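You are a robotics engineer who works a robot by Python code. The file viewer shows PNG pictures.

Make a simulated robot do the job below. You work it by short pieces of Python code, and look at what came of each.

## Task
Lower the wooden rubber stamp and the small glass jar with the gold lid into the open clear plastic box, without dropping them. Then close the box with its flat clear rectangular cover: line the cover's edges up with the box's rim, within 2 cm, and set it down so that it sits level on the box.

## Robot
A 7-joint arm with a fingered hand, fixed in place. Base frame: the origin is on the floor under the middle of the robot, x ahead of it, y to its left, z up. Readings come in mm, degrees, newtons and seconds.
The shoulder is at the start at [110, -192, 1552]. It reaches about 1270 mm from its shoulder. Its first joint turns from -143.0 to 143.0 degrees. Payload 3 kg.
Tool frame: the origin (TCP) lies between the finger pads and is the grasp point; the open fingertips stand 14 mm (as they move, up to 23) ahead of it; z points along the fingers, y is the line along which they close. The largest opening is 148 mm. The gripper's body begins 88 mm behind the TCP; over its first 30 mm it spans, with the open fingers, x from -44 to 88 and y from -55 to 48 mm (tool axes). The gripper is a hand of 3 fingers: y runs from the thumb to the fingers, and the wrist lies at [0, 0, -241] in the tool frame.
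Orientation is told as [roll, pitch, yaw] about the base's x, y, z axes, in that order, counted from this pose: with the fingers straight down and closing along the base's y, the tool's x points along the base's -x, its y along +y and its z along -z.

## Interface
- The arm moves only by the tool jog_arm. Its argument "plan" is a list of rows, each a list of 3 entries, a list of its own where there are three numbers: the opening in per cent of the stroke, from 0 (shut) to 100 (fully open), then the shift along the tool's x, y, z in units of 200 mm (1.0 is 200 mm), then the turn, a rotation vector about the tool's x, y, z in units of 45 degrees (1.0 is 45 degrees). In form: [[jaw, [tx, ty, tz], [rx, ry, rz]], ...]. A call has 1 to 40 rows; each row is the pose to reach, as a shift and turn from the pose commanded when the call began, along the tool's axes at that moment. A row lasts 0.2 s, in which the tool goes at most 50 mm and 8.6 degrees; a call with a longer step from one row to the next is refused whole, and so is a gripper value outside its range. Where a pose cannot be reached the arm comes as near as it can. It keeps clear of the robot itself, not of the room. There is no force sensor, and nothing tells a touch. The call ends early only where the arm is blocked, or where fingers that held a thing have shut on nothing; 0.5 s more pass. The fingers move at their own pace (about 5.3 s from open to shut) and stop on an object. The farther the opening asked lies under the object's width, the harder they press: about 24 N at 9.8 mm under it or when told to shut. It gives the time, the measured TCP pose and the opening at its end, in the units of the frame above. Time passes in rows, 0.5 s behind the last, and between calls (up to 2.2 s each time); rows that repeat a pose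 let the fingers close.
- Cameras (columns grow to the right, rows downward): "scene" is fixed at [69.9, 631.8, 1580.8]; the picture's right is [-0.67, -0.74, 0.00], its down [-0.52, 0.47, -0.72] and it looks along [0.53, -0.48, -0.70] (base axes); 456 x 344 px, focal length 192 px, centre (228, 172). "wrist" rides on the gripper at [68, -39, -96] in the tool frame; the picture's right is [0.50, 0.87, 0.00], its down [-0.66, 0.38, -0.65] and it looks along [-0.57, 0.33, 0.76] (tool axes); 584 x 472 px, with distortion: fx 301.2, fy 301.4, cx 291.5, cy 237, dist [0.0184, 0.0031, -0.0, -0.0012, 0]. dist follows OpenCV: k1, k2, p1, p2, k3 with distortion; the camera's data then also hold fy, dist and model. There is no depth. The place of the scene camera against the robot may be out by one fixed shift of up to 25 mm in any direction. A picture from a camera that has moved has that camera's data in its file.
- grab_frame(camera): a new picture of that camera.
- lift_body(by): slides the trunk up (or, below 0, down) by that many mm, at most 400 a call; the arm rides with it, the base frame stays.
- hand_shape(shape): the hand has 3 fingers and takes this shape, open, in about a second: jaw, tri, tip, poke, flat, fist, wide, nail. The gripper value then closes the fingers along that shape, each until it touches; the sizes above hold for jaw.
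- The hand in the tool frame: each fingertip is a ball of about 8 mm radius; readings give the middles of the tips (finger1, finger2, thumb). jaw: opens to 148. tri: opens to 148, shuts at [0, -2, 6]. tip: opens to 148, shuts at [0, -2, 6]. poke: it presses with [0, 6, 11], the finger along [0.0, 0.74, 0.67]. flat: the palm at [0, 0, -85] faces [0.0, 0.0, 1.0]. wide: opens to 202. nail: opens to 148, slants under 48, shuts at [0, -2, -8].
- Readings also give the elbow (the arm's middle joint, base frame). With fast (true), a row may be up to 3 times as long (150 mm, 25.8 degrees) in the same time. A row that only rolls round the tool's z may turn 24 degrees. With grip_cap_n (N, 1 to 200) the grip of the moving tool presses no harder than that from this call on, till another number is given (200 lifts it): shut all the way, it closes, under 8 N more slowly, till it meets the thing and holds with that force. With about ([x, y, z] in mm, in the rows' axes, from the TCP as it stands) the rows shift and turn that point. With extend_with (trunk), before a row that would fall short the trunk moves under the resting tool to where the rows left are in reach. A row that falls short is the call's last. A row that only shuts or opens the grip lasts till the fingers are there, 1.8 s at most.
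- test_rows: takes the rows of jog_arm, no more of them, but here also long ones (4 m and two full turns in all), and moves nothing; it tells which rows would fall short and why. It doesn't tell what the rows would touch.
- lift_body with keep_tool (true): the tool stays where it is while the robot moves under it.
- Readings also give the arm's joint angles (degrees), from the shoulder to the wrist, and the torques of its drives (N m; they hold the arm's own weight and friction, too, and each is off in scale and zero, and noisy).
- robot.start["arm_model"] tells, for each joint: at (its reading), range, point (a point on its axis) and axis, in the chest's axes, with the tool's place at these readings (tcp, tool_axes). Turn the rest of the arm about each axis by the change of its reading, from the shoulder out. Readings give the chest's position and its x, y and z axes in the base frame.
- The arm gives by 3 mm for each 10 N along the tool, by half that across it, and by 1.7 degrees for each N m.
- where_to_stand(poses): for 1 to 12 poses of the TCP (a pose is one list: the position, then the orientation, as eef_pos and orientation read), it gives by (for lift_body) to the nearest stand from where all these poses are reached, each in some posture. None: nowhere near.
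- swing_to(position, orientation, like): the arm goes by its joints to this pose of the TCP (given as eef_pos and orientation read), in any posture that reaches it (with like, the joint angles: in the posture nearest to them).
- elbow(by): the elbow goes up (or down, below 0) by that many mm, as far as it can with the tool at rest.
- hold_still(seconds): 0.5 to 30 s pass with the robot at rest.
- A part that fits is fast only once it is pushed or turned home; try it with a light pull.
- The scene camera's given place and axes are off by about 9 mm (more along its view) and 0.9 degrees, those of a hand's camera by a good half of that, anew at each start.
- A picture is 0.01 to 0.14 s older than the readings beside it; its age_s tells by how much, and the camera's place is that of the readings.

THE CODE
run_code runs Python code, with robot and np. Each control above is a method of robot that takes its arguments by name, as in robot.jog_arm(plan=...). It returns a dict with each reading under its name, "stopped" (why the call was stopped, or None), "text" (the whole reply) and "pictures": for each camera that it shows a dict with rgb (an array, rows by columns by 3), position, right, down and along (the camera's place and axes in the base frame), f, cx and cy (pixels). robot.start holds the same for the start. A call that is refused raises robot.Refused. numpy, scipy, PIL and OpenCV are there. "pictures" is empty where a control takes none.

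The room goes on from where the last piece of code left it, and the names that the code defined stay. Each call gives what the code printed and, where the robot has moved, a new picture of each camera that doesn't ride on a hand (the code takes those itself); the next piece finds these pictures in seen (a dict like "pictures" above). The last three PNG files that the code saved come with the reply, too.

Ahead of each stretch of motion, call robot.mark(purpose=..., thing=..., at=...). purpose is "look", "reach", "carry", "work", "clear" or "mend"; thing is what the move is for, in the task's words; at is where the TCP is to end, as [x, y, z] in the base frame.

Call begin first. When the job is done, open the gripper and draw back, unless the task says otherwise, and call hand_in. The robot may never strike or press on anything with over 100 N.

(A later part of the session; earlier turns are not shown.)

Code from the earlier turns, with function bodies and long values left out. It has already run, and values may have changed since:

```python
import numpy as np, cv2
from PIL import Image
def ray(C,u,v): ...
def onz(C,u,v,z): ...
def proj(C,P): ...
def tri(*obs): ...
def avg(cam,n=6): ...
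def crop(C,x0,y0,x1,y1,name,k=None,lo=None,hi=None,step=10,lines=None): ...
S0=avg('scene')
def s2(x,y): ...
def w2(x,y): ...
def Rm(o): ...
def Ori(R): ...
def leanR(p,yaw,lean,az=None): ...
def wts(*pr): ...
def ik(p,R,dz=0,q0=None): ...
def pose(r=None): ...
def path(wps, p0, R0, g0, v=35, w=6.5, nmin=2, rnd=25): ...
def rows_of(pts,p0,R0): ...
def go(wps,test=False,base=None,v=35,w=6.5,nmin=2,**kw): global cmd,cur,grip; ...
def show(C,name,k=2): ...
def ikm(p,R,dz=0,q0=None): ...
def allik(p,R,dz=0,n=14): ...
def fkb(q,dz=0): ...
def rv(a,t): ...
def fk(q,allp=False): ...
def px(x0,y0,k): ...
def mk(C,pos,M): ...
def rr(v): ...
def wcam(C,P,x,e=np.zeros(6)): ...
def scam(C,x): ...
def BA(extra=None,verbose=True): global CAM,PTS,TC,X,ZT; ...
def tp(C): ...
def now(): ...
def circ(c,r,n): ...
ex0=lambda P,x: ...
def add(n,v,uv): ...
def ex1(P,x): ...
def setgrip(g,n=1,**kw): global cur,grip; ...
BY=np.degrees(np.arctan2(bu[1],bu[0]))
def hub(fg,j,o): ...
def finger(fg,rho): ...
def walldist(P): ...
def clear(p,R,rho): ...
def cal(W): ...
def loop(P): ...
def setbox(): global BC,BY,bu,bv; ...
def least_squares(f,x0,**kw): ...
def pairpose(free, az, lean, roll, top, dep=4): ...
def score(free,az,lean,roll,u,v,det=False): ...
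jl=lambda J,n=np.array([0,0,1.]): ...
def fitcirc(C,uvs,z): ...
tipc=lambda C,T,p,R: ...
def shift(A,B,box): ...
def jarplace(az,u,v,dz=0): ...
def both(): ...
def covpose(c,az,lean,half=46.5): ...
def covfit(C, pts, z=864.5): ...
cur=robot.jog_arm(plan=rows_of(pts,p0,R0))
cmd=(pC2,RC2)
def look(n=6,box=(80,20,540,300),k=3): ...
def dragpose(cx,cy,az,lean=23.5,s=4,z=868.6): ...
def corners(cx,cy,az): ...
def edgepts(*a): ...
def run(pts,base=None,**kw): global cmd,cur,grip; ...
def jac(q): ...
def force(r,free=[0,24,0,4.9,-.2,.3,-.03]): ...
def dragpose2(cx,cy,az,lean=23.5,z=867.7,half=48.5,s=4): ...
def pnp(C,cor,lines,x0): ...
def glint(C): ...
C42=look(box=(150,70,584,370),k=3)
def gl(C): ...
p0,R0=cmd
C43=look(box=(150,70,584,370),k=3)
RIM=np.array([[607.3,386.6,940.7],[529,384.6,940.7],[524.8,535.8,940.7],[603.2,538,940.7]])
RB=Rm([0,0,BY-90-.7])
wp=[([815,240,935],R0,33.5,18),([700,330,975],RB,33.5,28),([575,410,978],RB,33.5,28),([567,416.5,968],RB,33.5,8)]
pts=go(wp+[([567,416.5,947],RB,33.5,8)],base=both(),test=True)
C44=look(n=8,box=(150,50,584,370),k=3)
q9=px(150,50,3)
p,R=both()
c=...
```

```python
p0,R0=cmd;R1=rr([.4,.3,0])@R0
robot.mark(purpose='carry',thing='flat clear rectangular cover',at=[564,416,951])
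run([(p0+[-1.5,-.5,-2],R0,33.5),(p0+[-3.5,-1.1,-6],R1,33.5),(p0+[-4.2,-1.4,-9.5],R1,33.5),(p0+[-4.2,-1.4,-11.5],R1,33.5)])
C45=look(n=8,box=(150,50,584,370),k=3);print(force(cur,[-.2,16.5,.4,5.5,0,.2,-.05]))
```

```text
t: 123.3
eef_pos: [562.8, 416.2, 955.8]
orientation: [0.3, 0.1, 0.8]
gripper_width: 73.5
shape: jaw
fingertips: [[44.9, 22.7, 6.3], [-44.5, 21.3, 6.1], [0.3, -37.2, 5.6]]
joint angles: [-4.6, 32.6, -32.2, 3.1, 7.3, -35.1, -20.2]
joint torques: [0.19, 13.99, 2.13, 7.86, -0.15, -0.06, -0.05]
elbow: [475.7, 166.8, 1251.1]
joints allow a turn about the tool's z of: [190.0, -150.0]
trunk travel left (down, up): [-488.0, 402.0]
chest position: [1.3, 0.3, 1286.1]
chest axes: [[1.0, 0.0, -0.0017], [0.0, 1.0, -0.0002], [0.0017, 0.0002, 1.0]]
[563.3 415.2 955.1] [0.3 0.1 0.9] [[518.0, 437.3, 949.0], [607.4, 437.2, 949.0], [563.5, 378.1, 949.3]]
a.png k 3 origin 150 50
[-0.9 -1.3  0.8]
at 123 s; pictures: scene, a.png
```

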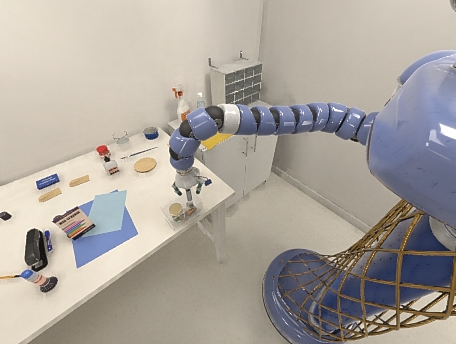

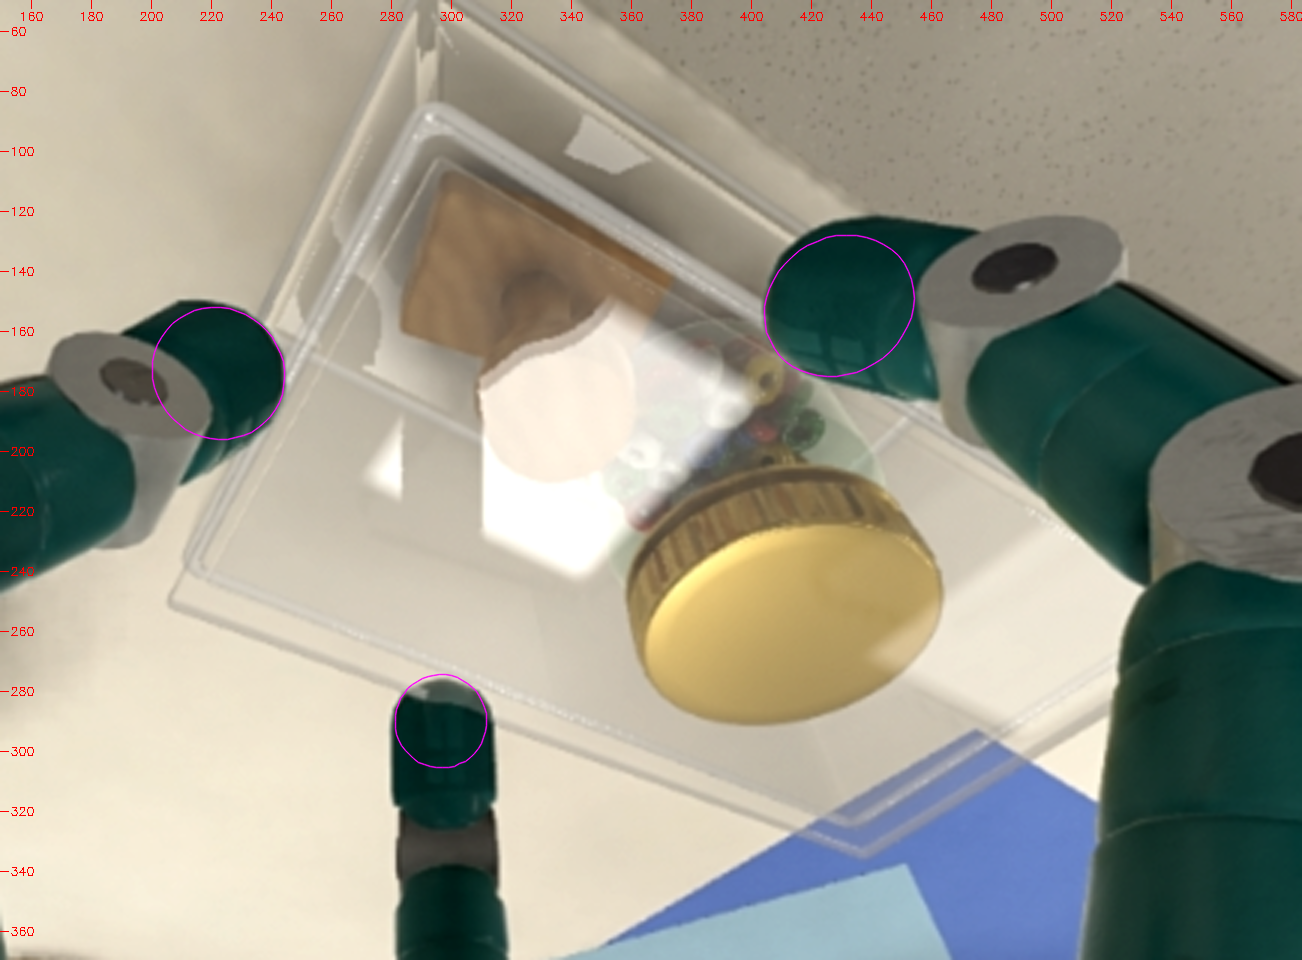

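```python
p,R=both()
for zr in (940,941,942):
    r=np.array([onz(C45,*q9(*q),zr) for q in [(429,107),(183,570),(853,826)]]);print(zr,(r[0]+r[2])/2,np.linalg.norm(r[1]-r[0]).round(1),np.linalg.norm(r[2]-r[1]).round(1),np.degrees(np.arctan2(*(r[2]-r[1])[[1,0]])).round(1))
for dz in (0,.7):
    c=np.array([onz(C45,*q9(*q),(p+R@t)[2]+dz) for q,t in [((427,116),[40,-31,5.9]),((167,605),[-40,-31,5.9]),((866,859),[-40,120,8.2])]]);print((c[0]+c[2])/2,np.linalg.norm(c[1]-c[0]).round(1),np.linalg.norm(c[2]-c[1]).round(1),np.degrees(np.arctan2(*(c[2]-c[1])[[1,0]])).round(1))
```

```text
940 [563.8 462.  940. ] 79.6 150.6 91.5
941 [563.3 461.2 941. ] 78.9 149.3 91.5
942 [562.7 460.3 942. ] 78.2 147.9 91.5
[563.4 461.8 948.3] 80.4 152.0 91.2
[563.  461.1 949. ] 79.9 150.9 91.2
at 123 s; pictures: none, as the robot has not moved
```

```python
p0,R0=cmd;R1=rr([0,0,.25])@R0
run([(p0+[.1,0,-1.8],R1,33.5),(p0+[.3,-.2,-3.6],R1,33.5),(p0+[.3,-.3,-5],R1,33.5)])
C46=look(n=6,box=(150,50,584,370),k=3);print(force(cur,[.19,14,2.1,7.9,-.15,-.06,-.05]))
```

```text
t: 124.3
eef_pos: [562.9, 416.0, 951.2]
orientation: [0.4, 0.1, 1.0]
gripper_width: 73.4
shape: jaw
fingertips: [[44.9, 22.7, 6.3], [-44.5, 21.3, 6.1], [0.3, -37.2, 5.6]]
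joint angles: [-4.3, 32.6, -32.4, 2.9, 7.3, -34.8, -20.1]
joint torques: [-0.18, 11.47, 0.14, 1.83, 0.34, -0.62, -0.04]
elbow: [476.1, 163.7, 1246.9]
joints allow a turn about the tool's z of: [190.0, -150.0]
trunk travel left (down, up): [-488.0, 402.0]
chest position: [1.3, 0.2, 1286.1]
chest axes: [[1.0, 0.0, -0.0017], [0.0, 1.0, -0.0001], [0.0017, 0.0001, 1.0]]
[563.4 415.  950.7] [0.4 0.2 0.9] [[518.1, 437.0, 944.7], [607.6, 437.0, 944.6], [563.7, 377.8, 944.9]]
a.png k 3 origin 150 50
[1.  1.  2.3]
at 124 s; pictures: scene, a.png
```

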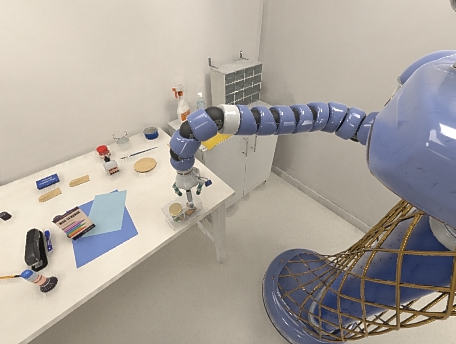

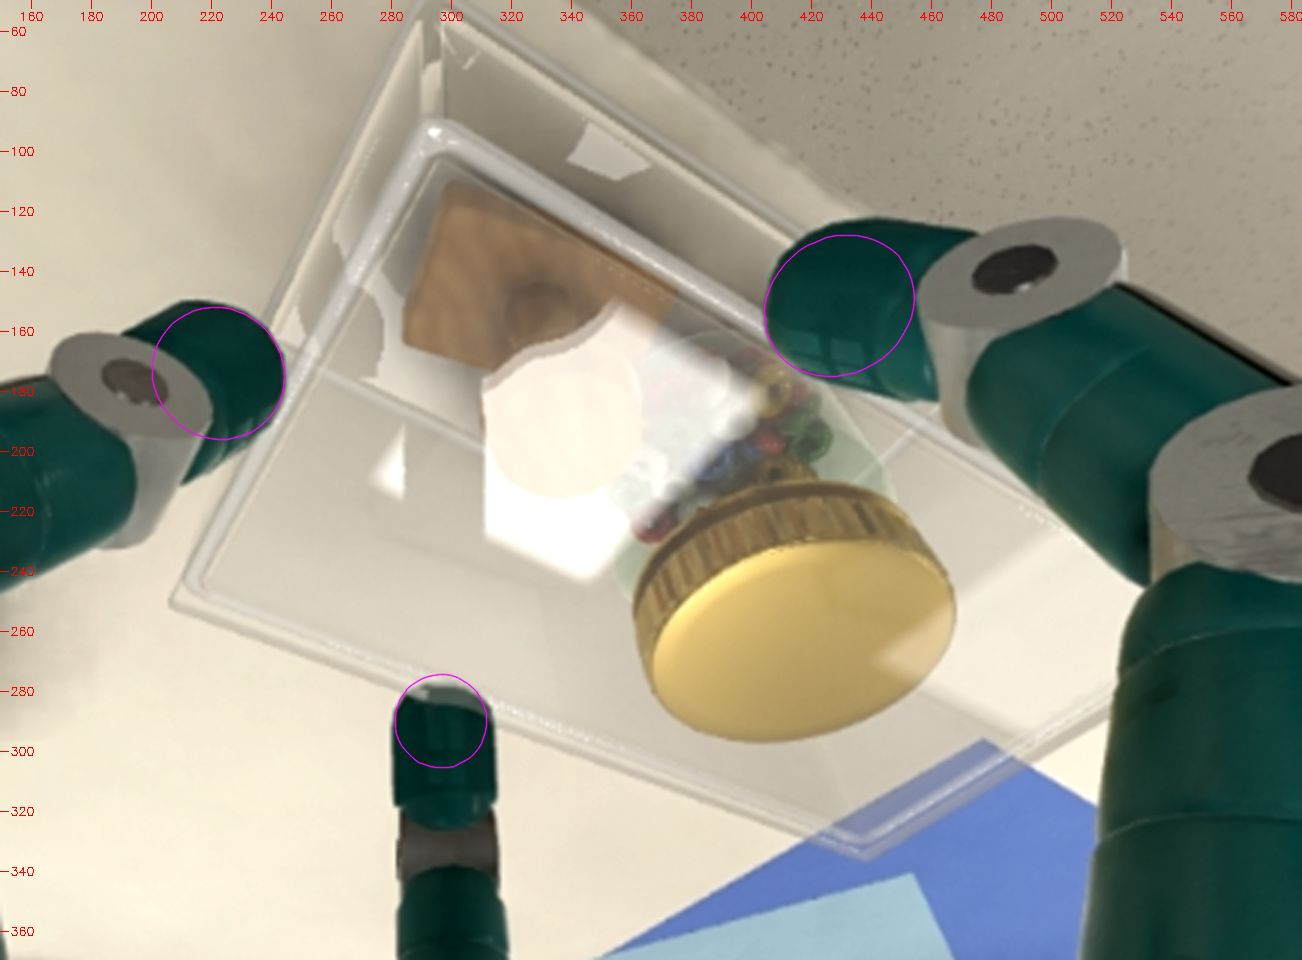

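```python
p0,R0=cmd
robot.mark(purpose='clear',thing='flat clear rectangular cover',at=[572,420,1040])
pts=[(p0+[0,-y,-z],R0,g) for y,z,g in ((.2,.2,40),(.5,.4,44),(1.1,.5,47.5),(1.8,.5,51),(2.5,.5,54.5),(3.2,.5,58),(3.8,.5,61.5),(4.1,.4,65),(4.3,.2,68.5),(4.4,0,72),(4.5,-.3,75.5),(4.5,-2,79))]
pts+=path([(p0+[0,-4,25],R0,88,10),(p0+[8,5,90],R0,100,22)],pts[-1][0],R0,79)
t=robot.test_rows(plan=rows_of(pts,*cmd))['text'];print(t)
if t.startswith('every'):
    run(pts)
    C47=look(n=12,box=(0,0,584,472),k=2)
    crop(C47,220,0,520,260,'b.png',k=4,step=20,lo=90,hi=240)
    S=scam(avg('scene',3),X);crop(S,145,170,225,245,'c.png',k=12,lo=80,hi=255)
```

```text
every row is in reach
fingertips at the last pose, as now bent (base frame): [[526.0, 441.0, 1034.0], [616.0, 443.0, 1034.0], [572.0, 383.0, 1034.0]]
t: 130.6
eef_pos: [571.2, 420.6, 1039.3]
orientation: [0.4, 0.1, 1.0]
gripper_width: 147.0
shape: jaw
fingertips: [[71.2, 41.5, 6.0], [-71.0, 41.6, 6.0], [-0.6, -82.3, 6.0]]
joint angles: [-9.9, 33.8, -28.0, 5.1, 10.7, -38.7, -20.8]
joint torques: [-0.17, 16.17, 2.47, 4.11, 0.09, 0.07, -0.04]
elbow: [483.1, 176.5, 1295.0]
joints allow a turn about the tool's z of: [190.0, -150.0]
trunk travel left (down, up): [-488.0, 402.0]
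chest position: [1.3, 0.4, 1286.0]
chest axes: [[1.0, 0.0, -0.0017], [0.0, 1.0, -0.0002], [0.0017, 0.0002, 1.0]]
[ 571.   420.2 1039.4] [0.4 0.2 1. ] [[499.1, 460.6, 1033.9], [641.3, 463.1, 1033.4], [572.9, 338.0, 1032.9]]
a.png k 2 origin 0 0
b.png k 4 origin 220 0
c.png k 12 origin 145 170
at 131 s; pictures: scene, a.png, b.png, c.png
```

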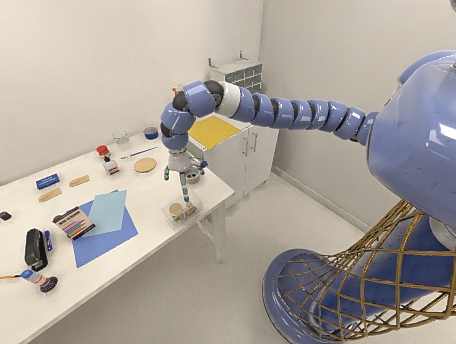

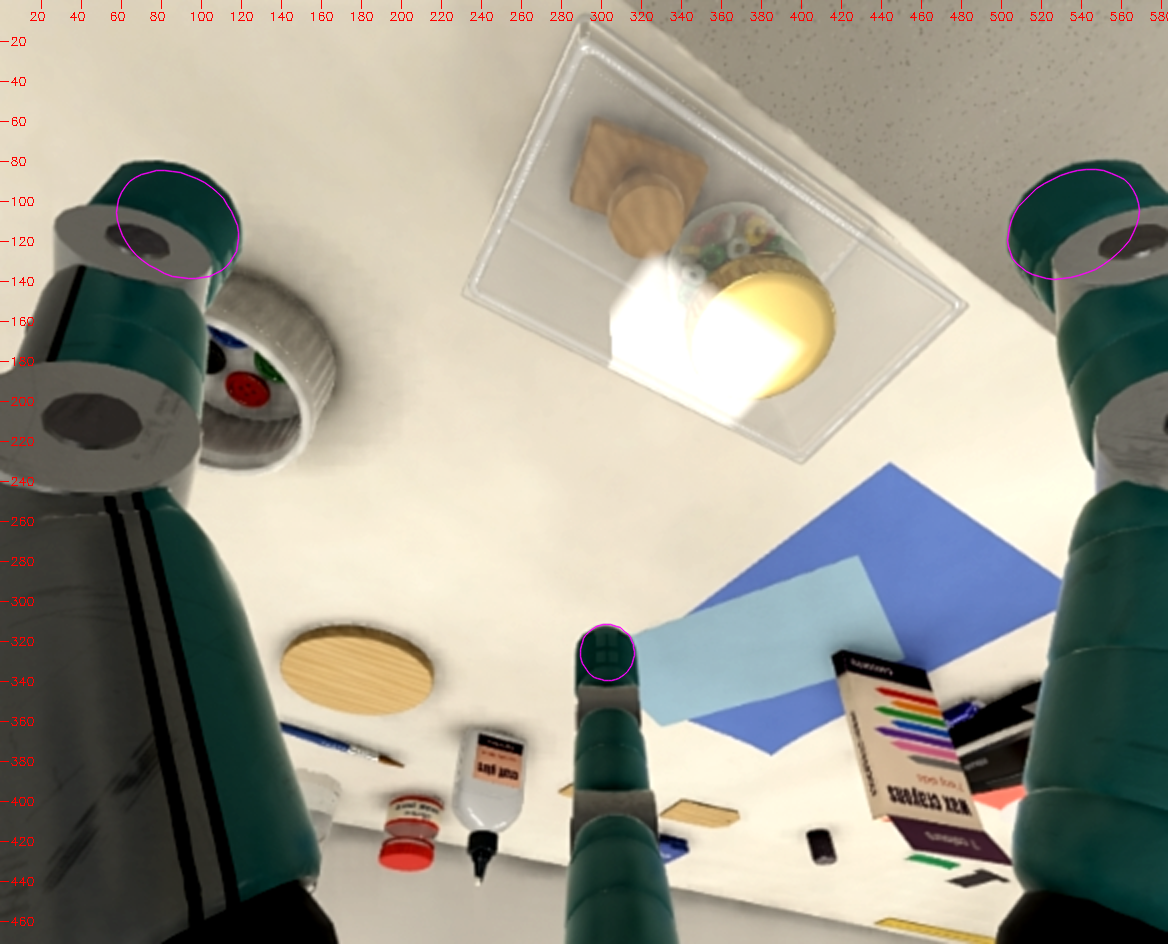

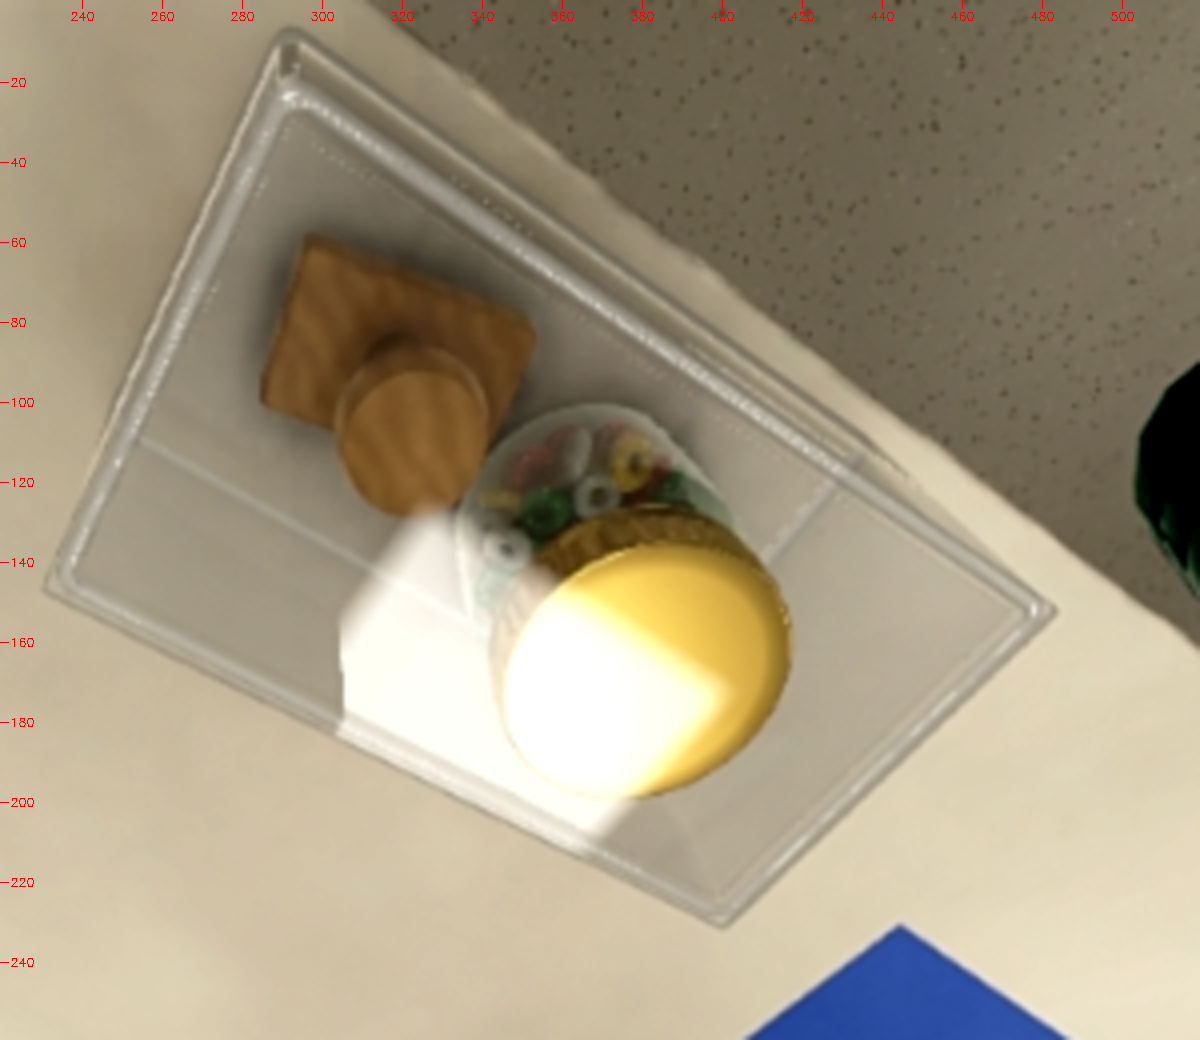

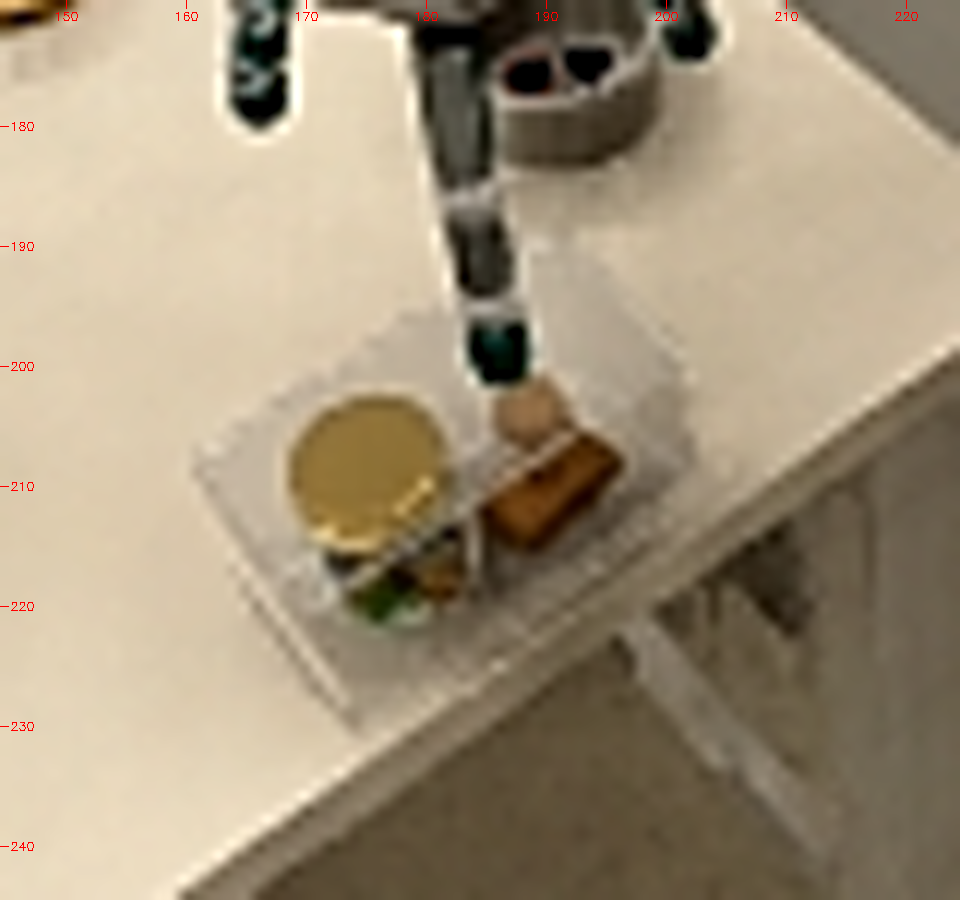

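```python
qa=px(220,0,4)
xf,Pf=pnp(C47,{0:qa(286,88),1:qa(43,587),2:qa(722,931),3:qa(1059,610)},[],[563,461,943,0,0,91])
r=np.array([onz(C47,*qa(*q),940.8) for q in [(288,92),(57,582),(721,917),(1044,608)]]);print('rim',r,r.mean(0))
d=np.abs(S['rgb'].astype(int)-S0['rgb'].astype(int)).max(2)
im=np.vstack([np.hstack([S0['rgb'][80:310,:290],S['rgb'][80:310,:290]]),np.hstack([np.repeat(np.clip(d*4,0,255)[80:310,:290,None],3,2).astype(np.uint8),np.zeros((230,290,3),np.uint8)])])
Image.fromarray(im).resize((1160,920),Image.LANCZOS).save('a.png')
```

```text
[564.2 461.6 941.4   0.5   0.5  91.6] rms 1.27
[[526.4 385.5 941.1]
 [606.3 387.8 940.5]
 [602.1 537.7 941.7]
 [522.1 535.4 942.4]]
rim [[526.9 386.8 940.8]
 [604.  387.8 940.8]
 [600.4 535.9 940.8]
 [522.3 533.8 940.8]] [563.4 461.1 940.8]
at 131 s; pictures: a.png
```

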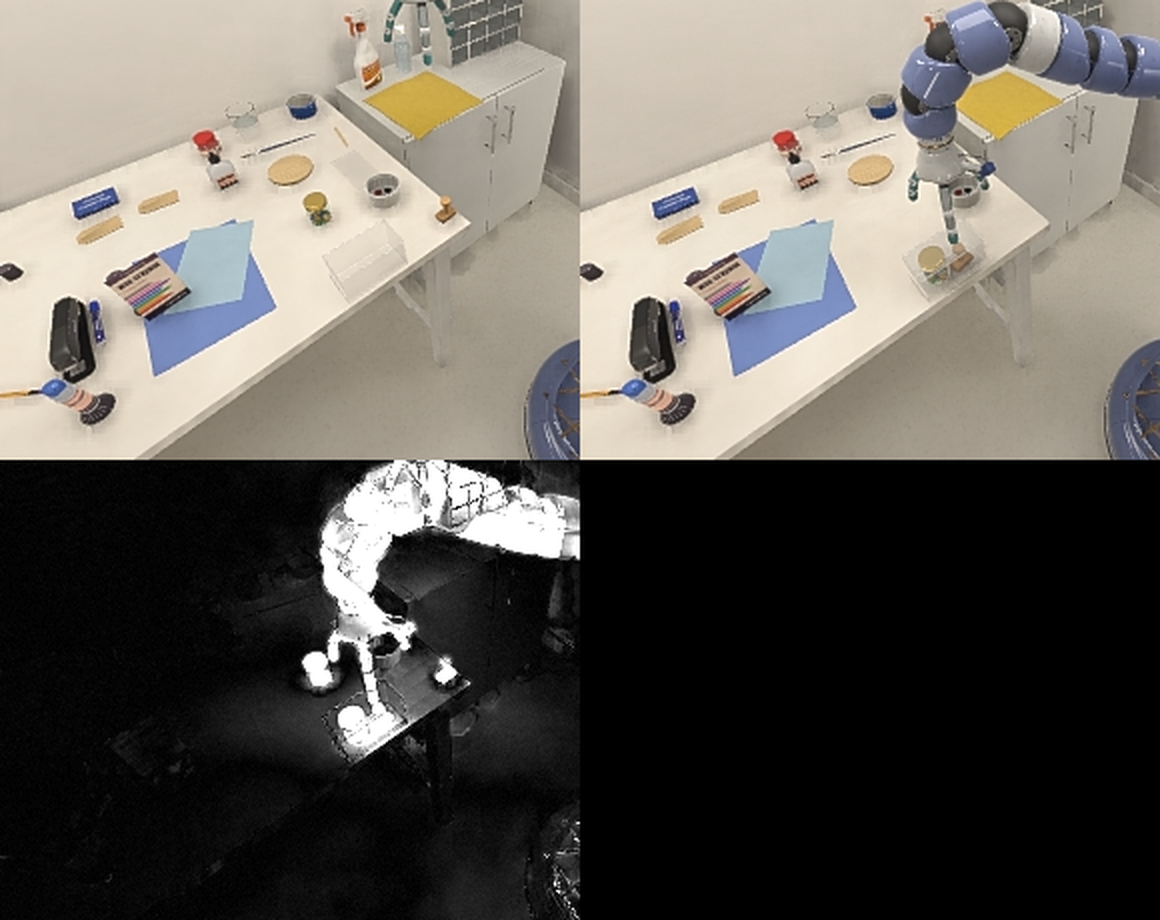

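Request:
hand_in()

```text
Handed in.
```

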